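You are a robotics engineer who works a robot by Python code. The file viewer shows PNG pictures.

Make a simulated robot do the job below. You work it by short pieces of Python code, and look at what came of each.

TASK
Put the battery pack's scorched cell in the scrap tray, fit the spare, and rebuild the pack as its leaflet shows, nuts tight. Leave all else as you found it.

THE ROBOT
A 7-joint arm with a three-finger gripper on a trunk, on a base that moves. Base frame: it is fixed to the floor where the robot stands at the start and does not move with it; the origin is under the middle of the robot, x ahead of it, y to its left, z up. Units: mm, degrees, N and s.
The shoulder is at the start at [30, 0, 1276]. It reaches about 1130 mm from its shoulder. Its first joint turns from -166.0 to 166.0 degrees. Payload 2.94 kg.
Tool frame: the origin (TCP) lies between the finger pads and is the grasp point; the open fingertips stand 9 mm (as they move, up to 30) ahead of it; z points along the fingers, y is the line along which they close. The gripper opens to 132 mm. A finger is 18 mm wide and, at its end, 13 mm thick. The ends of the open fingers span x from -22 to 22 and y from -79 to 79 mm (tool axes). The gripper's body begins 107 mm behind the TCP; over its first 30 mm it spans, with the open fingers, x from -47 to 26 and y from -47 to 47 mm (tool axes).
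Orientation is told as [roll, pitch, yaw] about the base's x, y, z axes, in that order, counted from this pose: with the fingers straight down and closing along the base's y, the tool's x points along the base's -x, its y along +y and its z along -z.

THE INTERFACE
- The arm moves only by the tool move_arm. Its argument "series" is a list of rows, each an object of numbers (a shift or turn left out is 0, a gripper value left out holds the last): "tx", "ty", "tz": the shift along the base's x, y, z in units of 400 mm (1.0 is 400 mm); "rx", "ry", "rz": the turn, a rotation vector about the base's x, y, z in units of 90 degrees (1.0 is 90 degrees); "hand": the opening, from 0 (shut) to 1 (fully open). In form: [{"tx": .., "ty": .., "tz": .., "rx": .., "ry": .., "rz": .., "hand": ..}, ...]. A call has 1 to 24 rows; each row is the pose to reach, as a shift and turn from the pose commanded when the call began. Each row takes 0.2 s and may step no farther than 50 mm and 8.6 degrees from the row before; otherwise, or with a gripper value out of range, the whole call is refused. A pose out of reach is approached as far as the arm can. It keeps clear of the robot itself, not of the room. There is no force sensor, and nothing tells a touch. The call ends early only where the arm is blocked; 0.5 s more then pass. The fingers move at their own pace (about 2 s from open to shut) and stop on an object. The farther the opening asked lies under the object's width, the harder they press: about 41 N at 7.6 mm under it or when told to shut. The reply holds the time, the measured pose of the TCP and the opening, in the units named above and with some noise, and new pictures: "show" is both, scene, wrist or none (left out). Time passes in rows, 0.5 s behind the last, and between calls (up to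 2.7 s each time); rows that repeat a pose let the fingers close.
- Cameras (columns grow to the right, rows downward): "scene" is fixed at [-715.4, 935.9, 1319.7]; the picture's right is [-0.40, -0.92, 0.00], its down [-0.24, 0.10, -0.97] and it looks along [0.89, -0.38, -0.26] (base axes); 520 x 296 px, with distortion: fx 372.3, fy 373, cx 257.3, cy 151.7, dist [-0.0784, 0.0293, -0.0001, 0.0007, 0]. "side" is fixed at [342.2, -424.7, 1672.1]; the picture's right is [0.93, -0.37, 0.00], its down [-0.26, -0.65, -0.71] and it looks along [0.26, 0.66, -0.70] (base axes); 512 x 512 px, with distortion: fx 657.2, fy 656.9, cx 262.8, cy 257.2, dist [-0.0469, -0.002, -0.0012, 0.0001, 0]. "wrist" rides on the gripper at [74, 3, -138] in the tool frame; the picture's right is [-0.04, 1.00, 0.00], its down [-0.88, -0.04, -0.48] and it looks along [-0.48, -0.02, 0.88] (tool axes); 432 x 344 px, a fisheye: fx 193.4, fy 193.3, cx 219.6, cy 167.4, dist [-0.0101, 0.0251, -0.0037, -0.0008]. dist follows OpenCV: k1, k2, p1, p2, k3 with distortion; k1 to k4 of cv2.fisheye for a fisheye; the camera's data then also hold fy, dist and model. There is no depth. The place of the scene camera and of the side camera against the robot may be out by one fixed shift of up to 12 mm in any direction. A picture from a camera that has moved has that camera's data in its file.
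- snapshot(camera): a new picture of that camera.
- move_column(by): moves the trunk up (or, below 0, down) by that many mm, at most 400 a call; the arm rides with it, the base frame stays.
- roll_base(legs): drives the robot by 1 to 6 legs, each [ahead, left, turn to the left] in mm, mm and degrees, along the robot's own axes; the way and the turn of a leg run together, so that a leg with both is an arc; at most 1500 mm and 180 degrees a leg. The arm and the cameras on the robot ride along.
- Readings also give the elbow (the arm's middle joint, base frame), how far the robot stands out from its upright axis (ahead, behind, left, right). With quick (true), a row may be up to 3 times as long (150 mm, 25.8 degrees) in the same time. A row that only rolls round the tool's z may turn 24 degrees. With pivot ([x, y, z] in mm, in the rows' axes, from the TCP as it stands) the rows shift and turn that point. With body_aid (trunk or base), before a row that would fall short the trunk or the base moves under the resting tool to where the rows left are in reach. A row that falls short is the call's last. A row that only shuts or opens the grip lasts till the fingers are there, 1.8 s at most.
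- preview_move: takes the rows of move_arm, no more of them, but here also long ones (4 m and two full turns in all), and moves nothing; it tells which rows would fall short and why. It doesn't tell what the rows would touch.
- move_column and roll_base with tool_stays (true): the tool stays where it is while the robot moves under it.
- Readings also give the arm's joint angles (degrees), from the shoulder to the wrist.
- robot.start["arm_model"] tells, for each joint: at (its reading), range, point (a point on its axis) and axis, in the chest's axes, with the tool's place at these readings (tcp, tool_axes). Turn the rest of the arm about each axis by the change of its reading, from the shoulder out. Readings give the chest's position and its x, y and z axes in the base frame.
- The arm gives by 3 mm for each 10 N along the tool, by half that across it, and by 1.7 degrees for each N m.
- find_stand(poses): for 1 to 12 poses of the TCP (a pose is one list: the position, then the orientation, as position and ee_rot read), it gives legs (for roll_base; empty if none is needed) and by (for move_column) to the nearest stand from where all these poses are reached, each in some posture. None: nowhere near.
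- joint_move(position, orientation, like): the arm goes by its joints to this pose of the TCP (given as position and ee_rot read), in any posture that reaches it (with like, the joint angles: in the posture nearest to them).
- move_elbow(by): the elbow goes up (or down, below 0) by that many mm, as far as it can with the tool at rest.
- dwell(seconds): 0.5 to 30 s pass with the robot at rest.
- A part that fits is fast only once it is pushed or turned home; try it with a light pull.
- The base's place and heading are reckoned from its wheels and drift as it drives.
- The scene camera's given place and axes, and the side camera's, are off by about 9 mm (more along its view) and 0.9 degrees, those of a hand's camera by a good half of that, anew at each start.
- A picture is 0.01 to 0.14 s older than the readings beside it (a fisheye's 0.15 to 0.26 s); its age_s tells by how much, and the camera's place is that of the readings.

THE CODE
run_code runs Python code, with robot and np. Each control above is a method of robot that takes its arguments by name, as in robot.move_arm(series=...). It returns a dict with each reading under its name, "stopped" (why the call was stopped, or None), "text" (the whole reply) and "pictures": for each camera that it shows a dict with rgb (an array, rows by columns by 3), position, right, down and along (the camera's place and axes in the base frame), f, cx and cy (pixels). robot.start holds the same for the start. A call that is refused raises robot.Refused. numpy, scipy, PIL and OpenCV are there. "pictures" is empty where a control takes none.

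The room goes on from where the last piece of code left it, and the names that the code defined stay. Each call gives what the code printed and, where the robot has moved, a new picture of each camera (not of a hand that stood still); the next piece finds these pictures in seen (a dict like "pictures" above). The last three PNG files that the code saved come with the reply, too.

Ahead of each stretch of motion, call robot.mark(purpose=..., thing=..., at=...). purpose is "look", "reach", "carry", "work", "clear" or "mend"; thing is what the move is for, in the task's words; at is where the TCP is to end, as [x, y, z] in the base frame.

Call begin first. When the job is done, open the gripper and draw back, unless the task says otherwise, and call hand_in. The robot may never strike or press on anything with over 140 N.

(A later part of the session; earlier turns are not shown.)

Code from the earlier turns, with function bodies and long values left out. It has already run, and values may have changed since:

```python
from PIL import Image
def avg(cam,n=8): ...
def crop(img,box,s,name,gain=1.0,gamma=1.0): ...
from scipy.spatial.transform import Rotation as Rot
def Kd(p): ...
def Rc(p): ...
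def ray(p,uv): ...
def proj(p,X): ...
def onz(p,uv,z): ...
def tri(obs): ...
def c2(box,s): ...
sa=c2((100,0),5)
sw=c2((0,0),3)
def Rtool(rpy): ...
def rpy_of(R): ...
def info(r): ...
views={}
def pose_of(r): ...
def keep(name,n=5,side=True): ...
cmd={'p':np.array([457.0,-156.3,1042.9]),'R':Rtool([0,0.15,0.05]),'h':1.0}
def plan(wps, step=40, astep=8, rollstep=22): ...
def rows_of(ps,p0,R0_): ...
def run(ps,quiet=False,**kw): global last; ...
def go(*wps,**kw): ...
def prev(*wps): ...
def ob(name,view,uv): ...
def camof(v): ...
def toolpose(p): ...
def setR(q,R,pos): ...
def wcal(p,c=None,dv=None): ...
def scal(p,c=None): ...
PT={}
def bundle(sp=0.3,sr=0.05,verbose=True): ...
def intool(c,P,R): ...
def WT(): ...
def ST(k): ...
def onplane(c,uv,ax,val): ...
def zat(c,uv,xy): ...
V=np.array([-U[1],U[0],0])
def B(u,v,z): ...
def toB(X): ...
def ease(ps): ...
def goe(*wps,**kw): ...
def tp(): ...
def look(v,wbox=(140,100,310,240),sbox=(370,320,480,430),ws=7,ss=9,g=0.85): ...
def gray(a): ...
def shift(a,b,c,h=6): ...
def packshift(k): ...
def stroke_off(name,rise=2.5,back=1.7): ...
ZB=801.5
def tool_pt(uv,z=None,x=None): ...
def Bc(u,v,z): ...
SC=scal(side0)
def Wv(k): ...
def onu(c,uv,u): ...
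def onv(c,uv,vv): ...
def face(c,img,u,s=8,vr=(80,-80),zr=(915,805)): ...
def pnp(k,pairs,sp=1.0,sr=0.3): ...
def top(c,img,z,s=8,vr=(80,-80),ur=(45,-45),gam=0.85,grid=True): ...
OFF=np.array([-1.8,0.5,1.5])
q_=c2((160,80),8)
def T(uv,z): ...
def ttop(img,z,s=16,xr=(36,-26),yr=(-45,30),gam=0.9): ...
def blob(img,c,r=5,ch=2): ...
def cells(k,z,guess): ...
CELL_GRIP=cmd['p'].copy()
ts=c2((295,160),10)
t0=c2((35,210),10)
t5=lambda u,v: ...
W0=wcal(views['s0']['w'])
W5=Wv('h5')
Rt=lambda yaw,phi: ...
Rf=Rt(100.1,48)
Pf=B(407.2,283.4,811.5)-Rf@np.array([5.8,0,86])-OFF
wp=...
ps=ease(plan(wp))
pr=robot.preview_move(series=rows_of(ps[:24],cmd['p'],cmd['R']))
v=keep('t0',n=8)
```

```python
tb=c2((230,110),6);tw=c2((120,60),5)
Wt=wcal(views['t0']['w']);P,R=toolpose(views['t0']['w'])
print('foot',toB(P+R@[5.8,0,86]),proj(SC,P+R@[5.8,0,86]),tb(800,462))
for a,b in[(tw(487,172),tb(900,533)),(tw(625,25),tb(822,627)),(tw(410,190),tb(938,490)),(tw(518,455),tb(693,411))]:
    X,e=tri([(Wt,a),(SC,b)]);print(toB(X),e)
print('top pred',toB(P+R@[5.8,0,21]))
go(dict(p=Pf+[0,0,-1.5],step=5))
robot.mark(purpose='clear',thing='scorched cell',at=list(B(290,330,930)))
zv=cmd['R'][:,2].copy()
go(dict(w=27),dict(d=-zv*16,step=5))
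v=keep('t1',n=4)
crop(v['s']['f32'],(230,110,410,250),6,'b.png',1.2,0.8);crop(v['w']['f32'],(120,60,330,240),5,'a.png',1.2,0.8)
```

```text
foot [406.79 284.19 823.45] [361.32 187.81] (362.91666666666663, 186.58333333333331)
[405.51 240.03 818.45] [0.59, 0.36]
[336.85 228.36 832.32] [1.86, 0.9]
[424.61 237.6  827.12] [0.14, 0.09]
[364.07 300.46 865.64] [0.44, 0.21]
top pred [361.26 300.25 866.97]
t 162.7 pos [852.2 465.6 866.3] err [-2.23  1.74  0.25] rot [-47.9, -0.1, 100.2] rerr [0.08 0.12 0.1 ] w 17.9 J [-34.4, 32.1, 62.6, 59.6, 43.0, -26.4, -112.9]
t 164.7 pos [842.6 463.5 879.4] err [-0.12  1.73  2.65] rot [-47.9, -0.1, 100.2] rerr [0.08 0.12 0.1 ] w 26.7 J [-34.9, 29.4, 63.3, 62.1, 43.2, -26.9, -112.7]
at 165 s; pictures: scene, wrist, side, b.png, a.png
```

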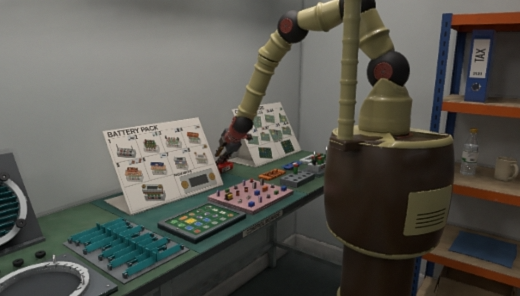

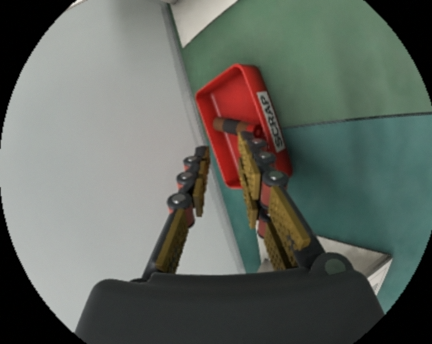

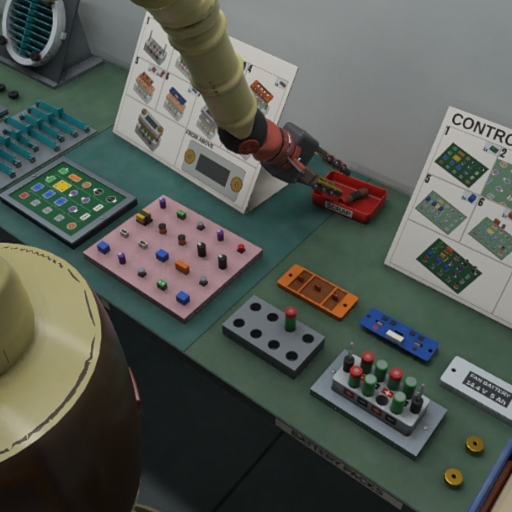

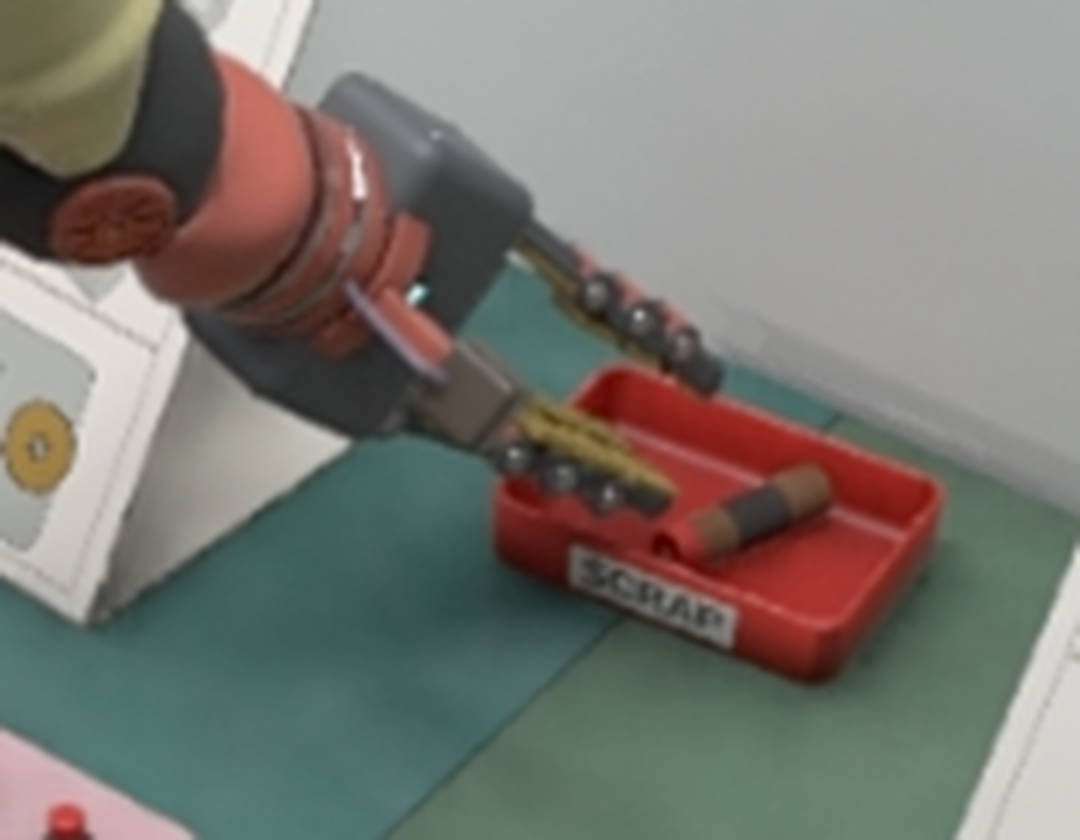

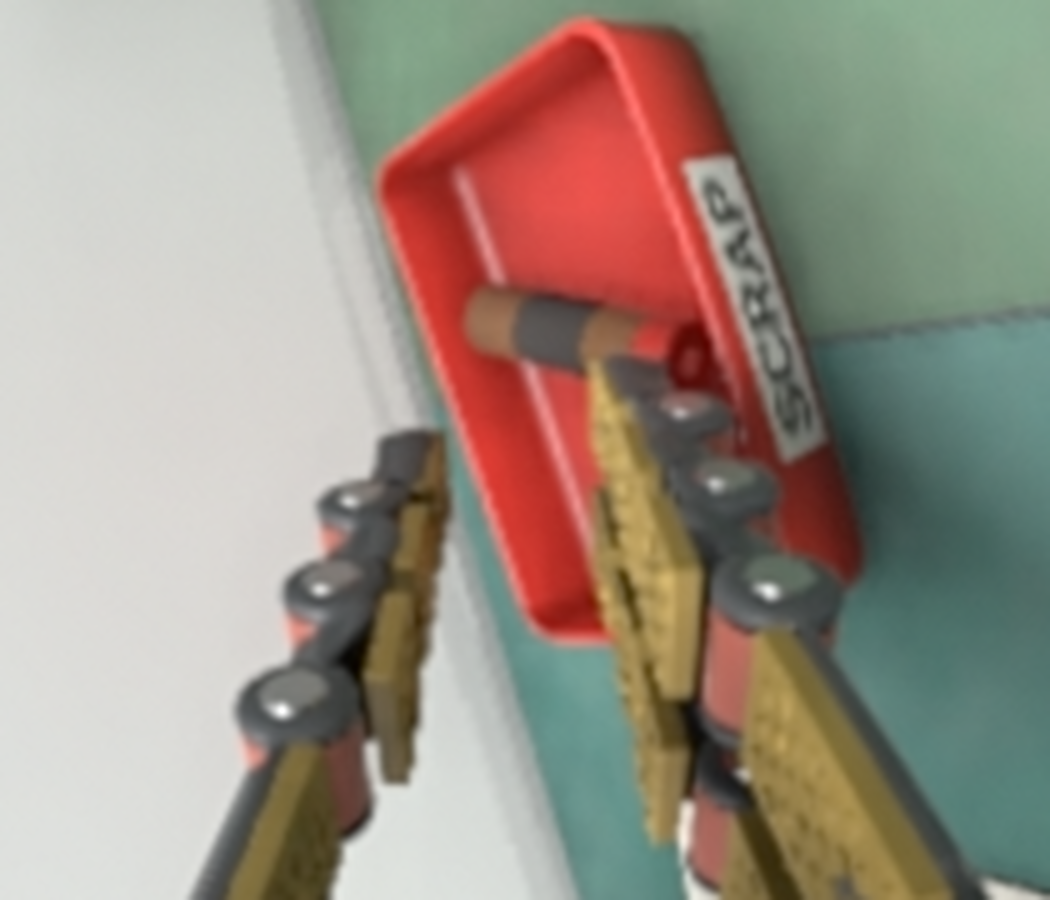

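```python
print(toB(PT['spare']))
Rs=Rtool([0,0,125.1]);sp=PT['spare'].copy();sp[2]=868.3
Ps=sp-Rs@np.array([5.8,0,21])-OFF
robot.mark(purpose='reach',thing='spare cell',at=list(Ps+OFF))
run(ease(plan([dict(p=Bc(295,310,925),w=30,step=35),dict(p=Bc(120,230,955),R=Rt(118,12),step=46),dict(p=Ps+[0,0,48],R=Rs,step=40),dict(p=Ps+[0,0,15],step=17)])))
v=keep('u0',n=8);look(v,wbox=(160,80,290,220),ws=8,sbox=(235,260,345,360),ss=9,g=1)
cells('u0',36,dict(sp=((5.8,0),6)))
```

```text
[ 21.98 180.18 868.84]
t 168.3 pos [631.7 191.8 904.7] err [-1.82  0.19  1.9 ] rot [0.3, 0.0, 125.1] rerr [-0.17  0.25  0.  ] w 29.9 J [-10.3, 43.5, -1.1, 128.9, -0.4, 8.7, -114.3]
u0 36 {'sp': [4.45, -1.49]}
at 168 s; pictures: scene, wrist, side, a.png, b.png
```

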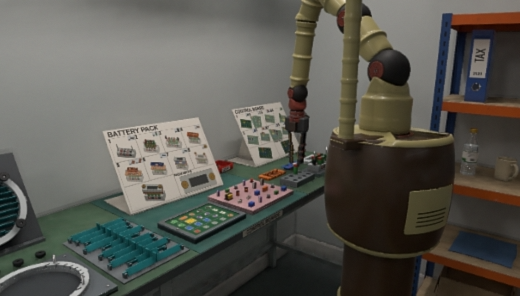

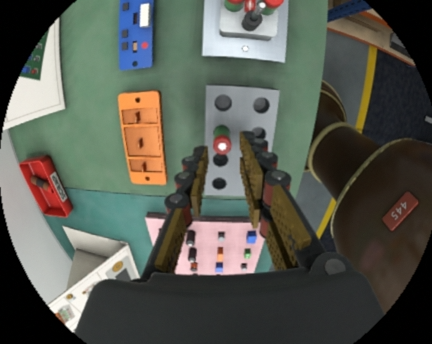

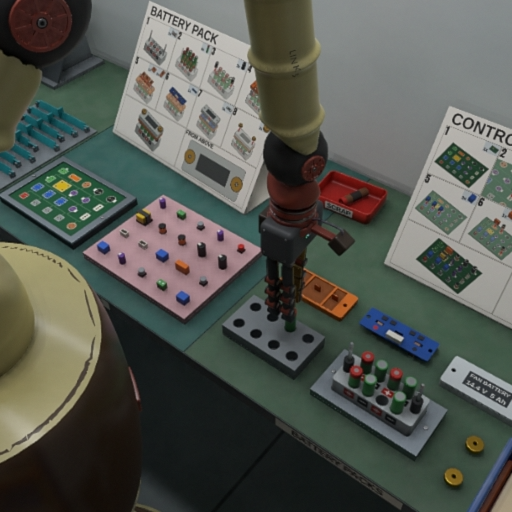

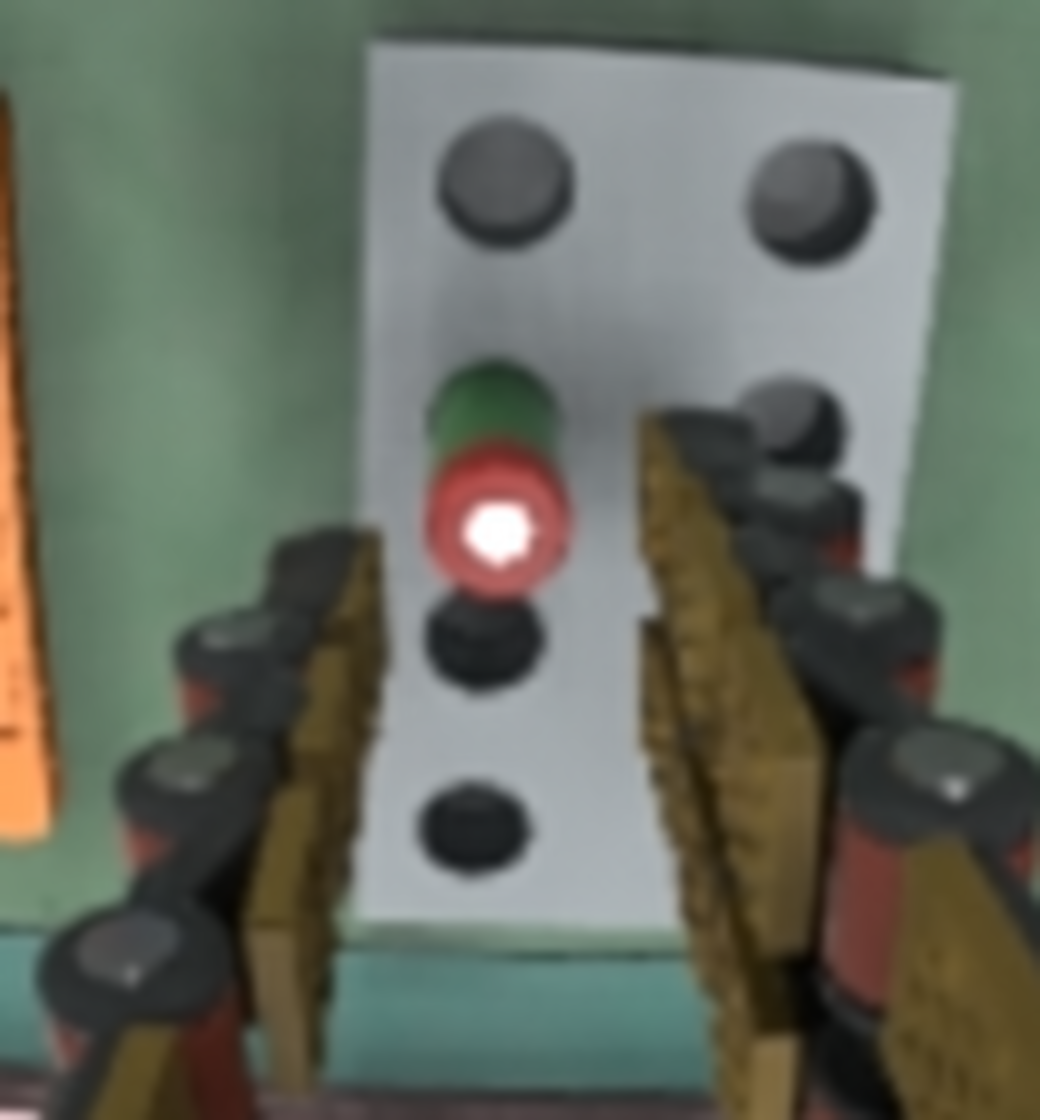

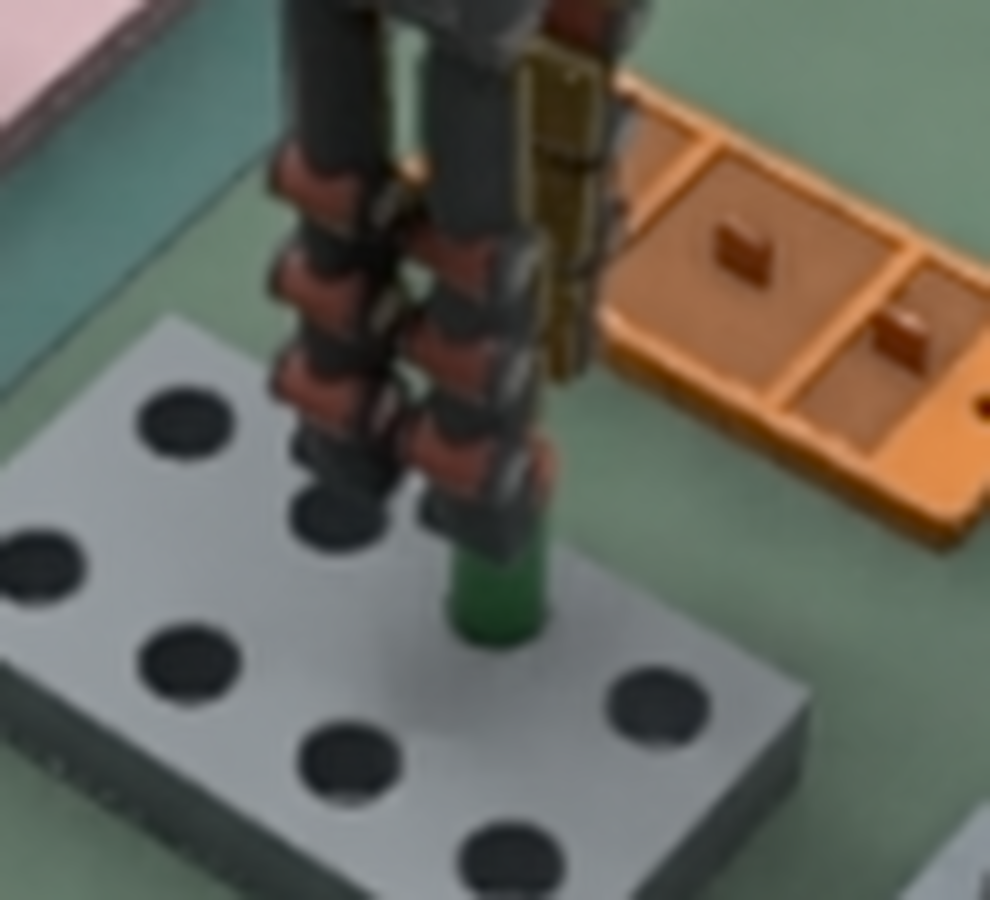

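```python
for z in (78,79,80):
    a,b,c,d=[T(q_(*uv),z) for uv in[(506,182),(811,203),(474,830),(486,638)]];print(z,np.linalg.norm(a-b),np.linalg.norm(a-c),a,(a*2+c)/3)
dd=cmd['R']@np.array([-1.35,-1.5,0])
goe(dict(d=dd+[0,0,-5]),dict(d=[0,0,-10.2],step=6))
v=keep('u1',n=6);cells('u1',21,dict(sp=((5.8,0),6)))
go(dict(w=12))
v=keep('u2',n=6);cells('u2',21,dict(sp=((5.8,0),6)))
robot.mark(purpose='carry',thing='spare cell',at=list(CELL_GRIP+OFF))
Pg=cmd['p'].copy()
goe(dict(d=[0,0,28],step=7),dict(p=Pg+[0,0,80],step=27),dict(p=Bc(12,140,1003),step=40),dict(p=CELL_GRIP+[0,0,108]+V*20,step=45),dict(p=CELL_GRIP+[0,0,90],step=25),dict(p=CELL_GRIP+[0,0,70],step=20))
v=keep('u3',n=8);look(v,wbox=(160,60,290,200),ws=8,sbox=(330,320,440,430),ss=9,g=1)
cells('u3',21,dict(sp=((5.8,0),6)))
```

```text
78 43.49081801217016 107.33990557031727 [40.66  1.53] [ 5.03 -1.73]
79 43.690807090039975 107.83349961418267 [40.5   1.53] [ 4.71 -1.74]
80 43.89079616790979 108.32709365804803 [40.34  1.54] [ 4.38 -1.75]
t 169.7 pos [631.6 193.2 889.4] err [-2.37 -0.38  1.8 ] rot [0.3, 0.0, 125.1] rerr [-0.17  0.25  0.  ] w 29.9 J [-10.6, 45.2, -0.4, 127.8, -0.5, 7.2, -114.0]
u1 21 {'sp': [5.68, 0.46]}
t 171.1 pos [632.  193.5 889.7] err [-1.97 -0.08  2.1 ] rot [0.0, -0.2, 125.1] rerr [0.16 0.12 0.  ] w 18.2 J [-10.5, 45.2, -0.3, 127.9, 1.6, 7.0, -116.1]
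u2 21 {'sp': [5.76, -0.07]}
t 175.2 pos [695.4   5.7 965.9] err [-2.16 -0.09  0.4 ] rot [0.1, -0.2, 125.1] rerr [0.11 0.2  0.  ] w 18.2 J [12.1, 39.5, -2.2, 120.4, 0.3, 22.3, -137.5]
u3 21 {'sp': [5.68, -0.11]}
at 175 s; pictures: scene, wrist, side, a.png, b.png
```

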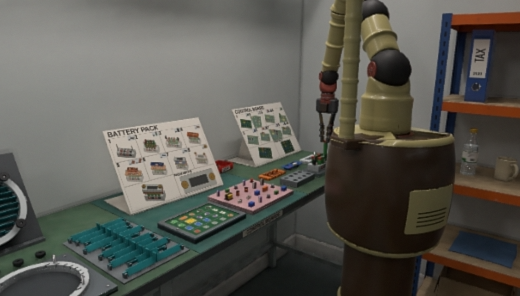

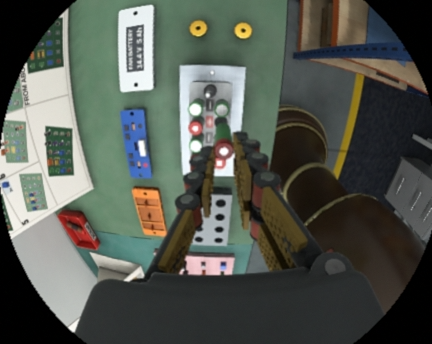

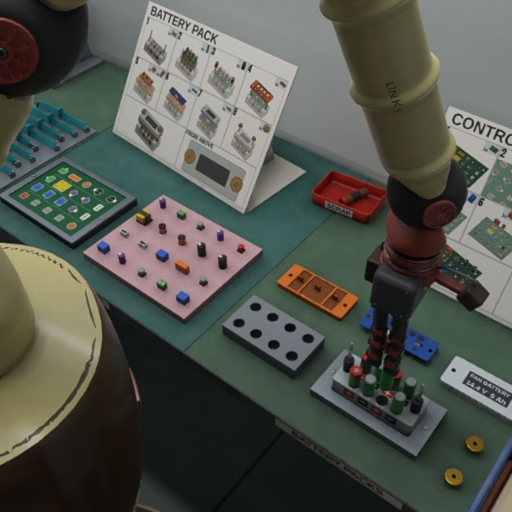

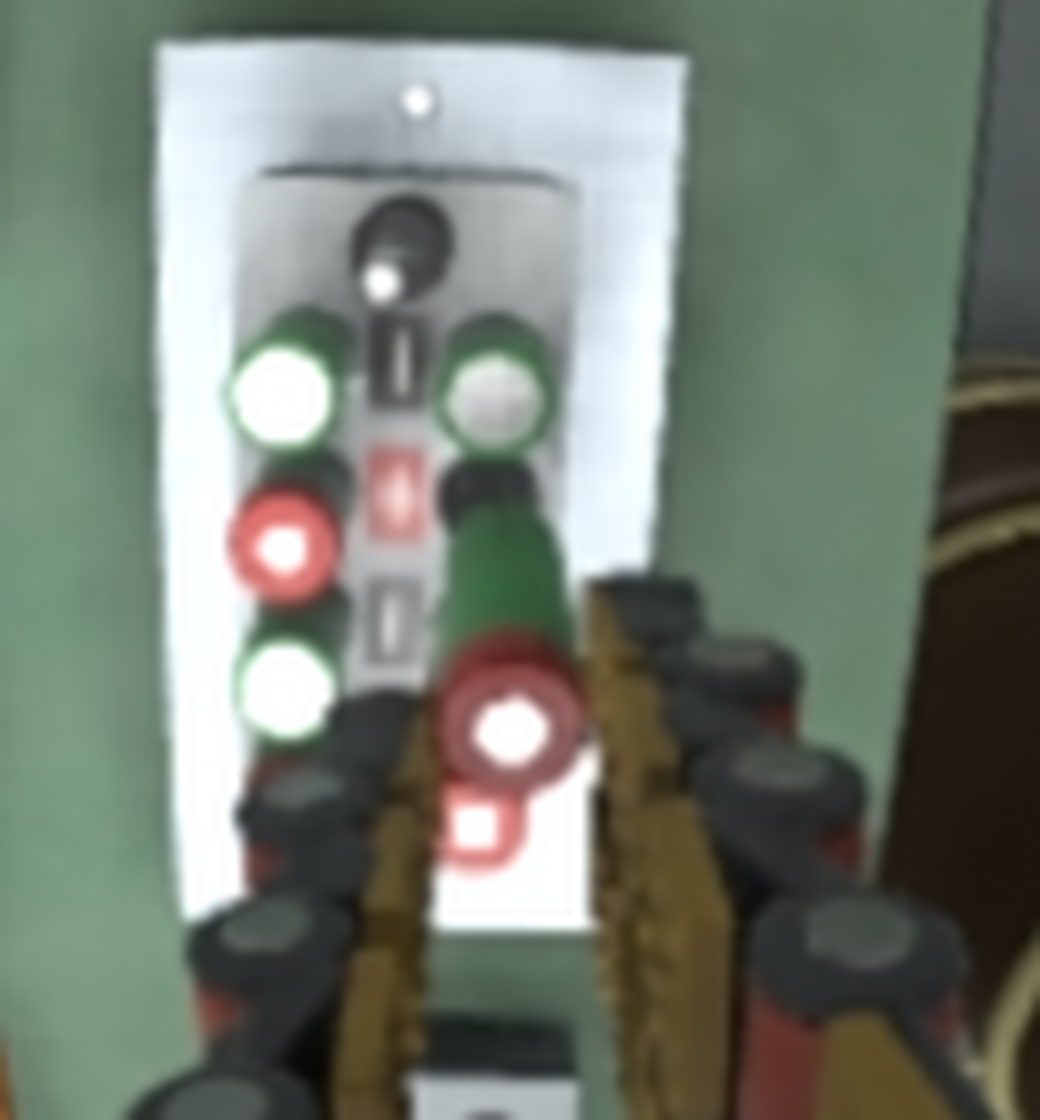

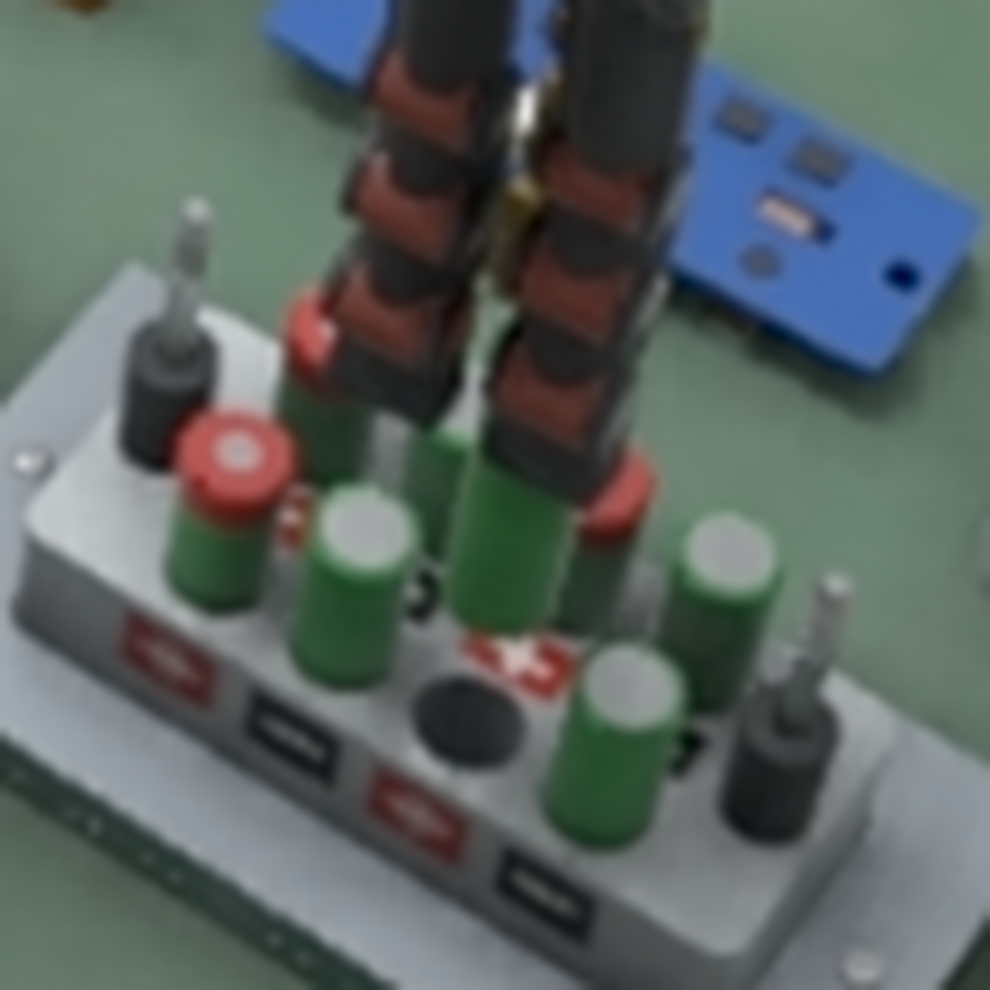

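```python
G2=dict(b3=((8.9,-33.5),4.5),b2=((-15,-35.5),7.5),b4=((33,-31.7),8),f4=((30,0),8),f1=((-42,-6),3.5))
for z in(89,90,91): cells('u3',z,G2)
im=views['u3']['w']['f32']
a=np.hstack([ttop(im,86,s=14,xr=(30,-15),yr=(-20,20),gam=0.6),ttop(im,121,s=14,xr=(30,-15),yr=(-20,20),gam=0.6)]);Image.fromarray(a).save('a.png')
a=np.hstack([ttop(views['s5']['w']['f32'],86,s=14,xr=(30,-15),yr=(-20,20),gam=0.45),ttop(views['s5']['w']['f32'],92,s=14,xr=(30,-15),yr=(-20,20),gam=0.45)]);Image.fromarray(a).save('b.png')
cells('s5',61,dict(b3=((8.9,-33.5),5),b2=((-15,-35.5),8.5),b4=((33,-31.7),9),f4=((30,0),9)))
Image.fromarray(np.hstack([top(SC,views['u3']['s']['f32'],880,s=14,vr=(10,-35),ur=(5,-40)),top(SC,views['u3']['s']['f32'],845,s=14,vr=(10,-35),ur=(5,-40))])).save('c.png')
```

```text
u3 89 {'b3': [8.51, -34.14], 'b2': [-15.2, -37.36], 'b4': [32.46, -33.47], 'f4': [30.56, -1.38], 'f1': [-41.1, -6.87]}
u3 90 {'b3': [8.22, -34.29], 'b2': [-15.6, -37.53], 'b4': [32.27, -33.62], 'f4': [30.36, -1.38], 'f1': [-41.61, -6.9]}
u3 91 {'b3': [7.92, -34.44], 'b2': [-16.0, -37.69], 'b4': [32.08, -33.76], 'f4': [30.16, -1.39], 'f1': [-42.12, -6.93]}
s5 61 {'b3': [8.06, -33.32], 'b2': [-13.53, -39.59], 'b4': [32.32, -32.35], 'f4': [30.85, 0.04]}
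at 175 s; pictures: a.png, b.png, c.png
```

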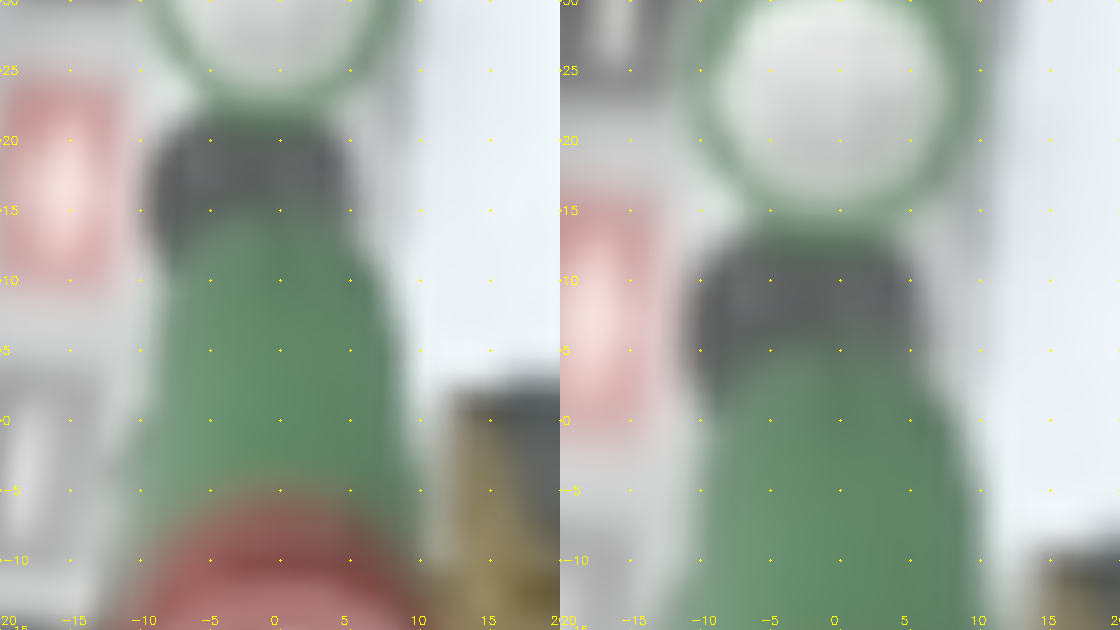

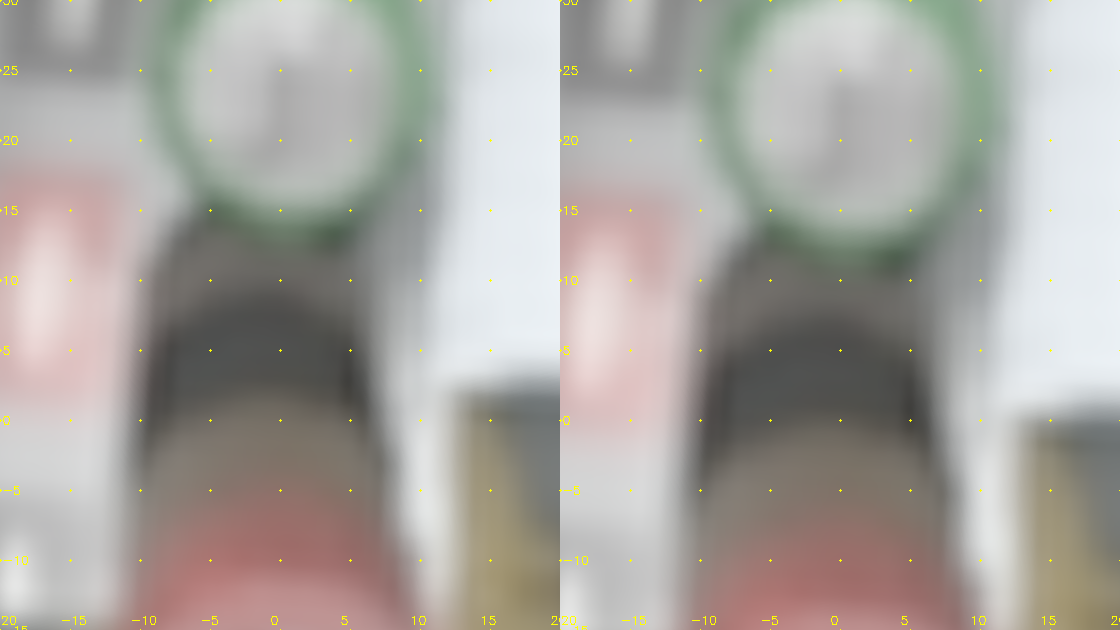

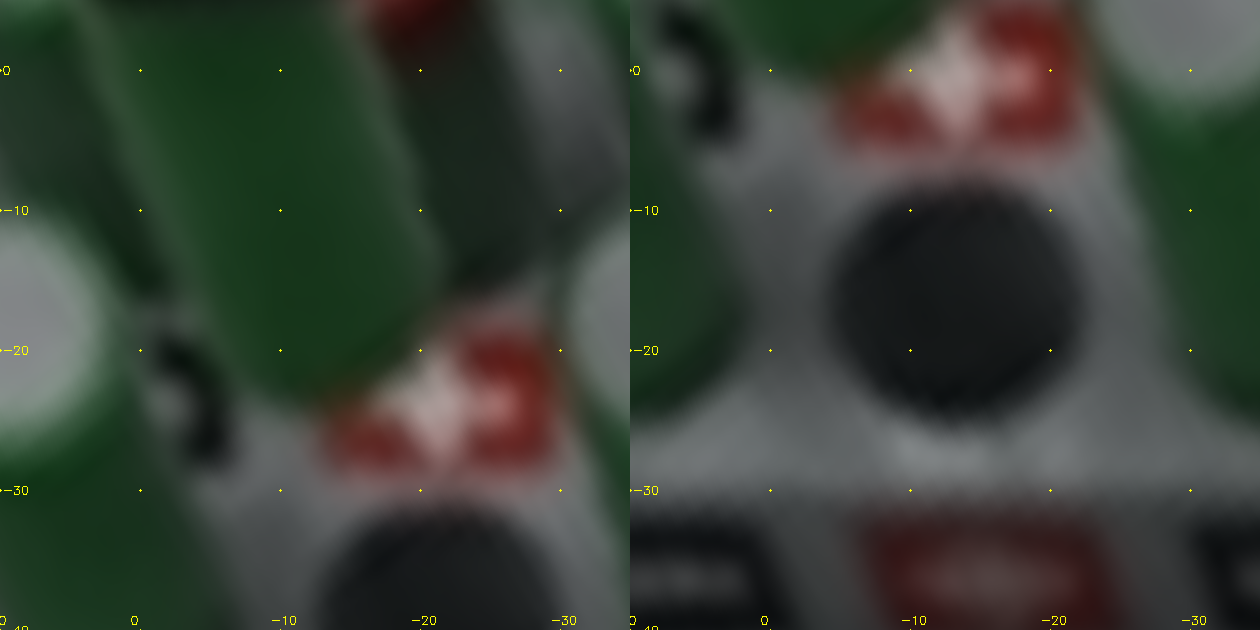

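```python
dd=cmd['R']@np.array([0,-2.6,0])
goe(dict(d=dd+[0,0,-12]),dict(d=[0,0,-20],step=10))
v=keep('u4',n=10);im=v['w']['f32']
G3=dict(b3=((8.6,-31.9),5),b4=((32.5,-30.5),9),f4=((30,1.8),9))
for z in(57,58,59): cells('u4',z,G3)
Image.fromarray(np.hstack([ttop(im,86,s=14,xr=(30,-15),yr=(-20,20),gam=0.6),ttop(im,89,s=14,xr=(30,-15),yr=(-20,20),gam=0.6)])).save('a.png')
crop(v['s']['f32'],(355,365,415,420),16,'b.png',1.2,0.7)
Image.fromarray(np.hstack([top(SC,v['s']['f32'],848,s=14,vr=(10,-35),ur=(5,-40),gam=0.6),top(SC,v['s']['f32'],845,s=14,vr=(10,-35),ur=(5,-40),gam=0.6)])).save('c.png')
```

```text
t 176.5 pos [698.4   7.8 934.3] err [-1.29  0.51  0.8 ] rot [0.0, -0.2, 125.1] rerr [0.16 0.12 0.  ] w 18.2 J [11.9, 42.7, -0.8, 118.5, 0.5, 19.4, -137.4]
u4 57 {'b3': [8.68, -30.41], 'b4': [32.5, -29.52], 'f4': [30.03, 3.45]}
u4 58 {'b3': [8.34, -30.56], 'b4': [32.33, -29.57], 'f4': [29.8, 3.46]}
u4 59 {'b3': [7.99, -30.72], 'b4': [32.09, -29.77], 'f4': [29.57, 3.48]}
at 177 s; pictures: scene, wrist, side, a.png, b.png, c.png
```

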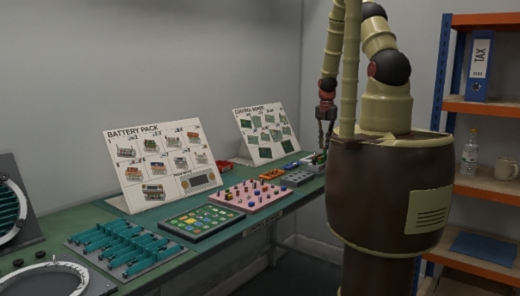

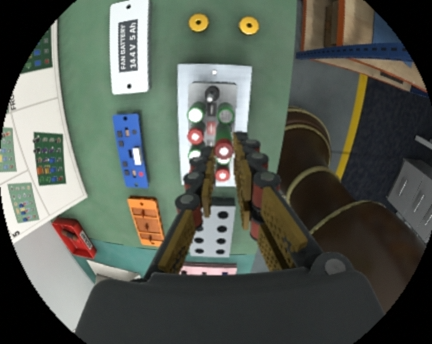

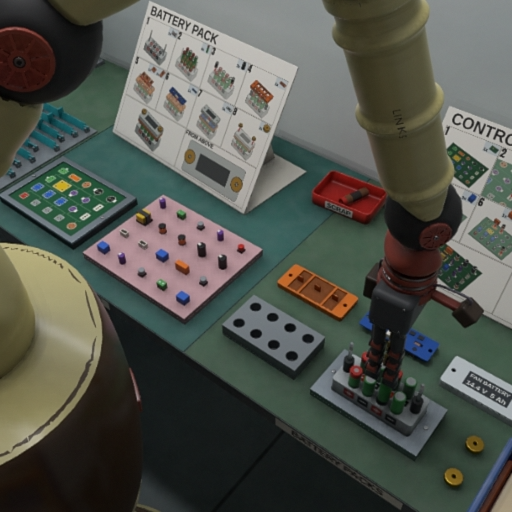

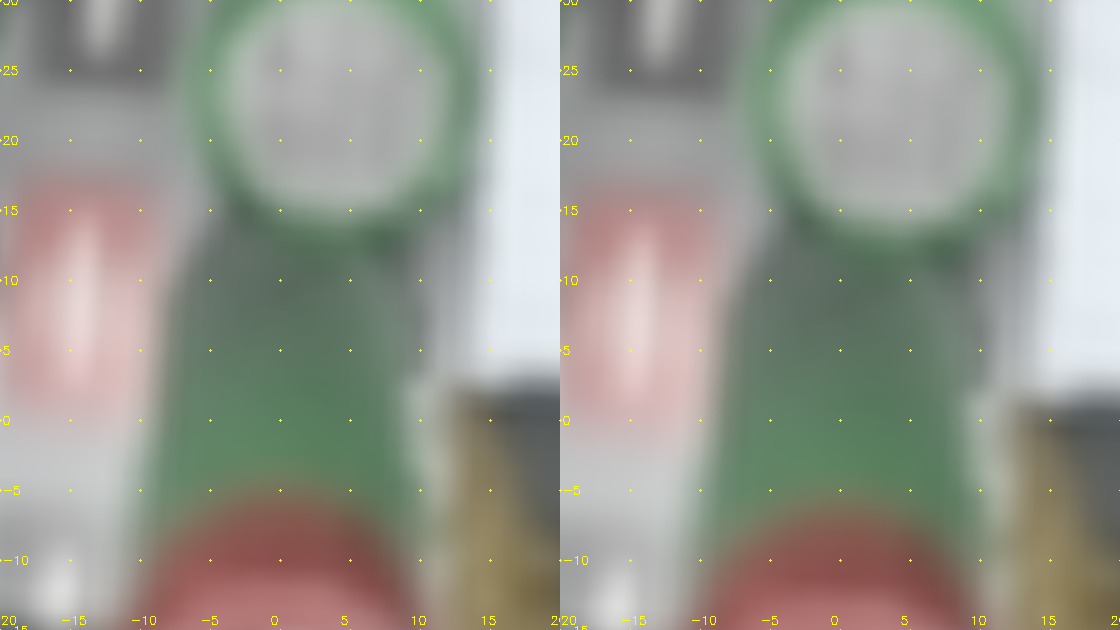

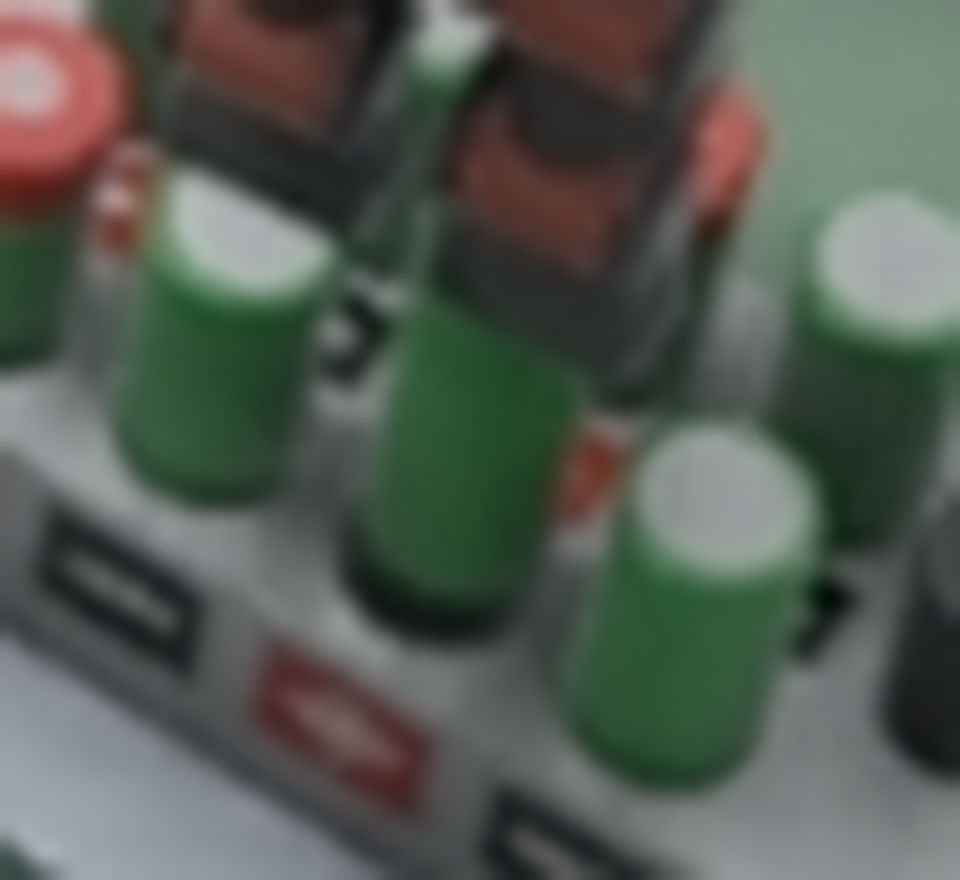

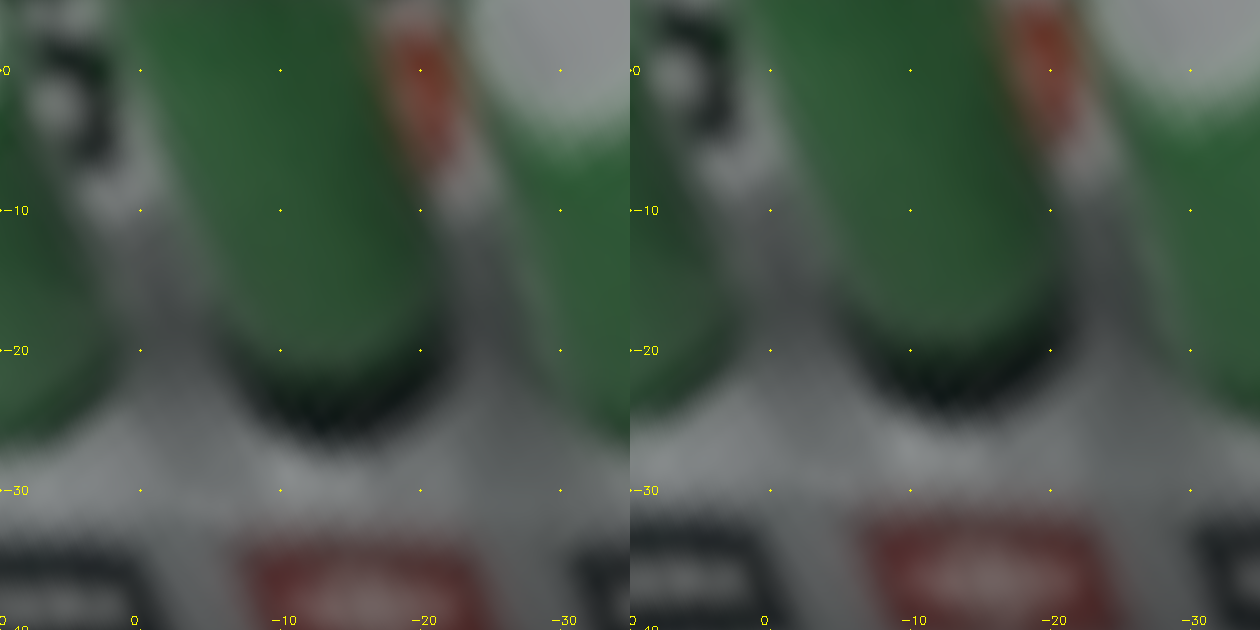

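```python
goe(dict(d=cmd['R']@np.array([-0.2,1.25,0])+[0,0,-1.8]))
v=keep('u5',n=10);im=v['w']['f32']
for z in(56,57): cells('u5',z,G3)
Image.fromarray(np.hstack([ttop(im,86,s=14,xr=(30,-15),yr=(-20,20),gam=0.6)])).save('a.png')
crop(v['s']['f32'],(355,365,415,420),16,'b.png',1.2,0.7)
```

```text
t 177.2 pos [697.9   8.1 933.5] err [-0.65  1.37  1.8 ] rot [0.0, -0.2, 125.1] rerr [0.16 0.12 0.  ] w 18.2 J [11.9, 42.7, -0.6, 118.7, 0.5, 19.1, -137.4]
u5 56 {'b3': [9.05, -30.32], 'b4': [33.04, -29.13], 'f4': [31.03, 3.12]}
u5 57 {'b3': [8.71, -30.48], 'b4': [32.81, -29.27], 'f4': [30.8, 3.13]}
at 177 s; pictures: scene, wrist, side, a.png, b.png
```

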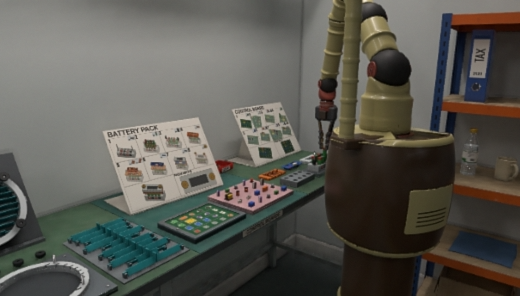

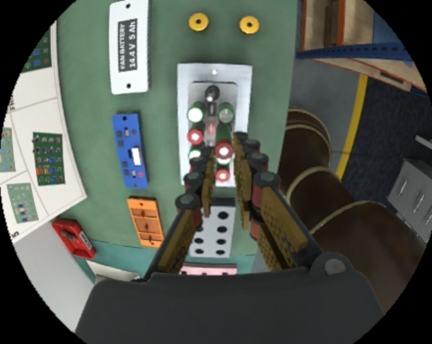

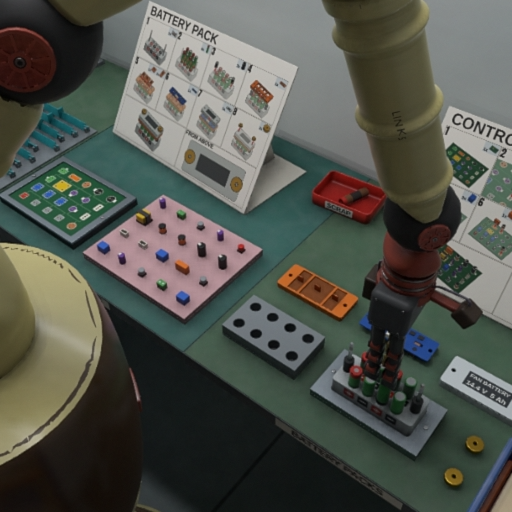

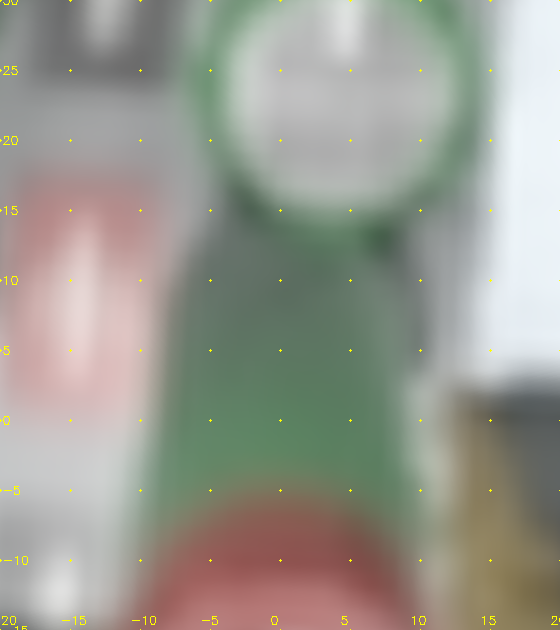

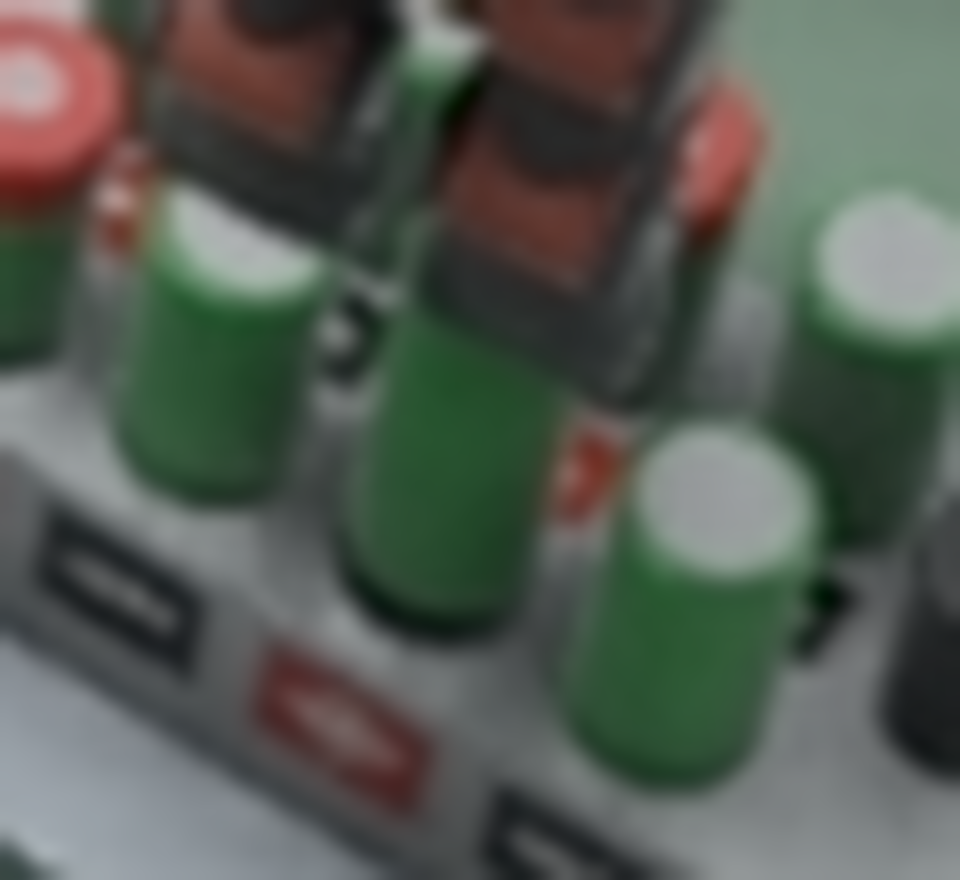

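```python
last=robot.dwell(seconds=0.5)
v=keep('u6',n=10);im=v['w']['f32']
for z in(56,57): cells('u6',z,G3)
Image.fromarray(np.hstack([ttop(im,86,s=14,xr=(30,-15),yr=(-20,20),gam=0.6)])).save('a.png')
crop(v['s']['f32'],(355,365,415,420),16,'b.png',1.2,0.7)
```

```text
u6 56 {'b3': [9.02, -30.76], 'b4': [33.16, -29.75], 'f4': [31.68, 2.92]}
u6 57 {'b3': [8.68, -30.92], 'b4': [32.94, -29.91], 'f4': [31.45, 2.94]}
at 178 s; pictures: scene, wrist, side, a.png, b.png
```

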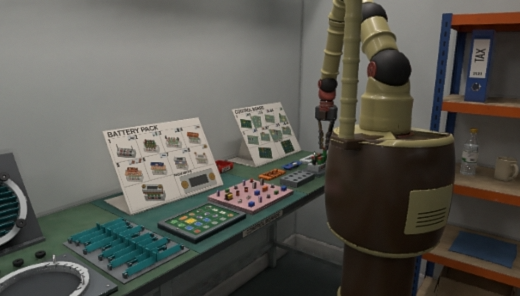

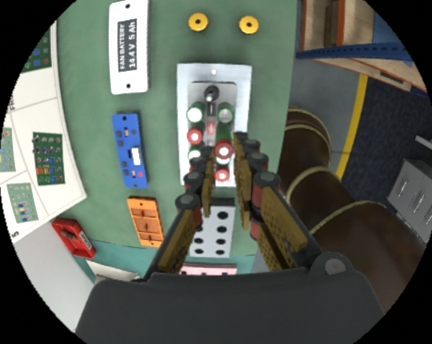

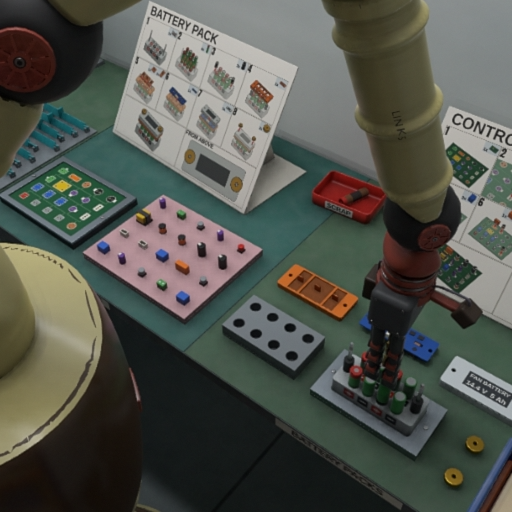

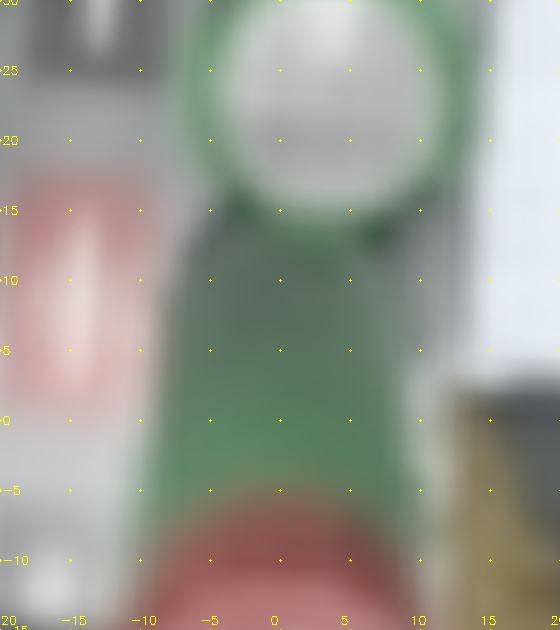

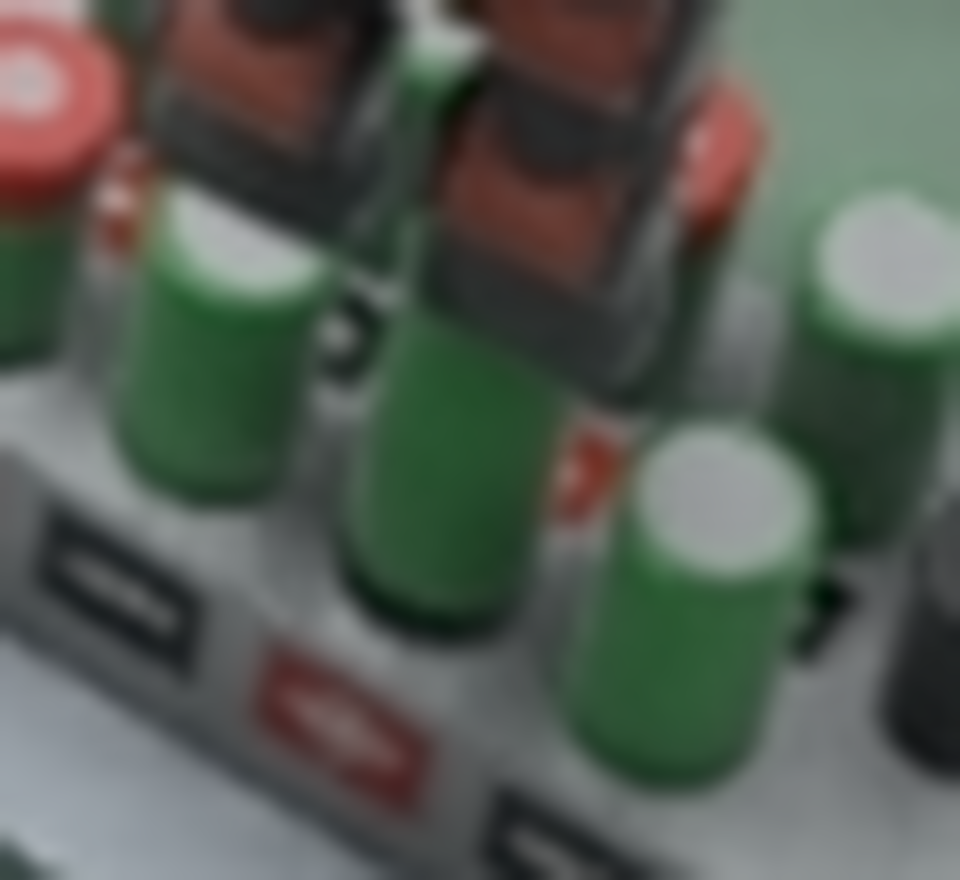

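```python
go(dict(d=cmd['R']@np.array([0.2,0.8,0])),dict(d=[0,0,-3],step=1.5),dict(d=[0,0,-5],step=2.5),dict(n=2))
v=keep('u7',n=8)
for z in(48,50,52): cells('u7',z,G3)
cells('u7',21,dict(sp=((5.8,0),6)))
crop(v['s']['f32'],(355,365,415,420),16,'b.png',1.2,0.7)
```

```text
t 179.5 pos [696.4   6.5 925. ] err [-1.61  0.39  1.3 ] rot [0.0, -0.2, 125.1] rerr [0.16 0.12 0.  ] w 18.2 J [12.0, 43.5, -0.2, 118.3, 0.5, 18.3, -137.5]
u7 48 {'b3': [8.98, -32.13], 'b4': [32.96, -30.52], 'f4': [30.55, 1.47]}
u7 50 {'b3': [8.27, -32.47], 'b4': [32.54, -30.79], 'f4': [30.06, 1.48]}
u7 52 {'b3': [7.55, -32.82], 'b4': [32.08, -31.1], 'f4': [29.58, 1.5]}
u7 21 {'sp': [5.69, -0.11]}
at 179 s; pictures: scene, wrist, side, b.png
```

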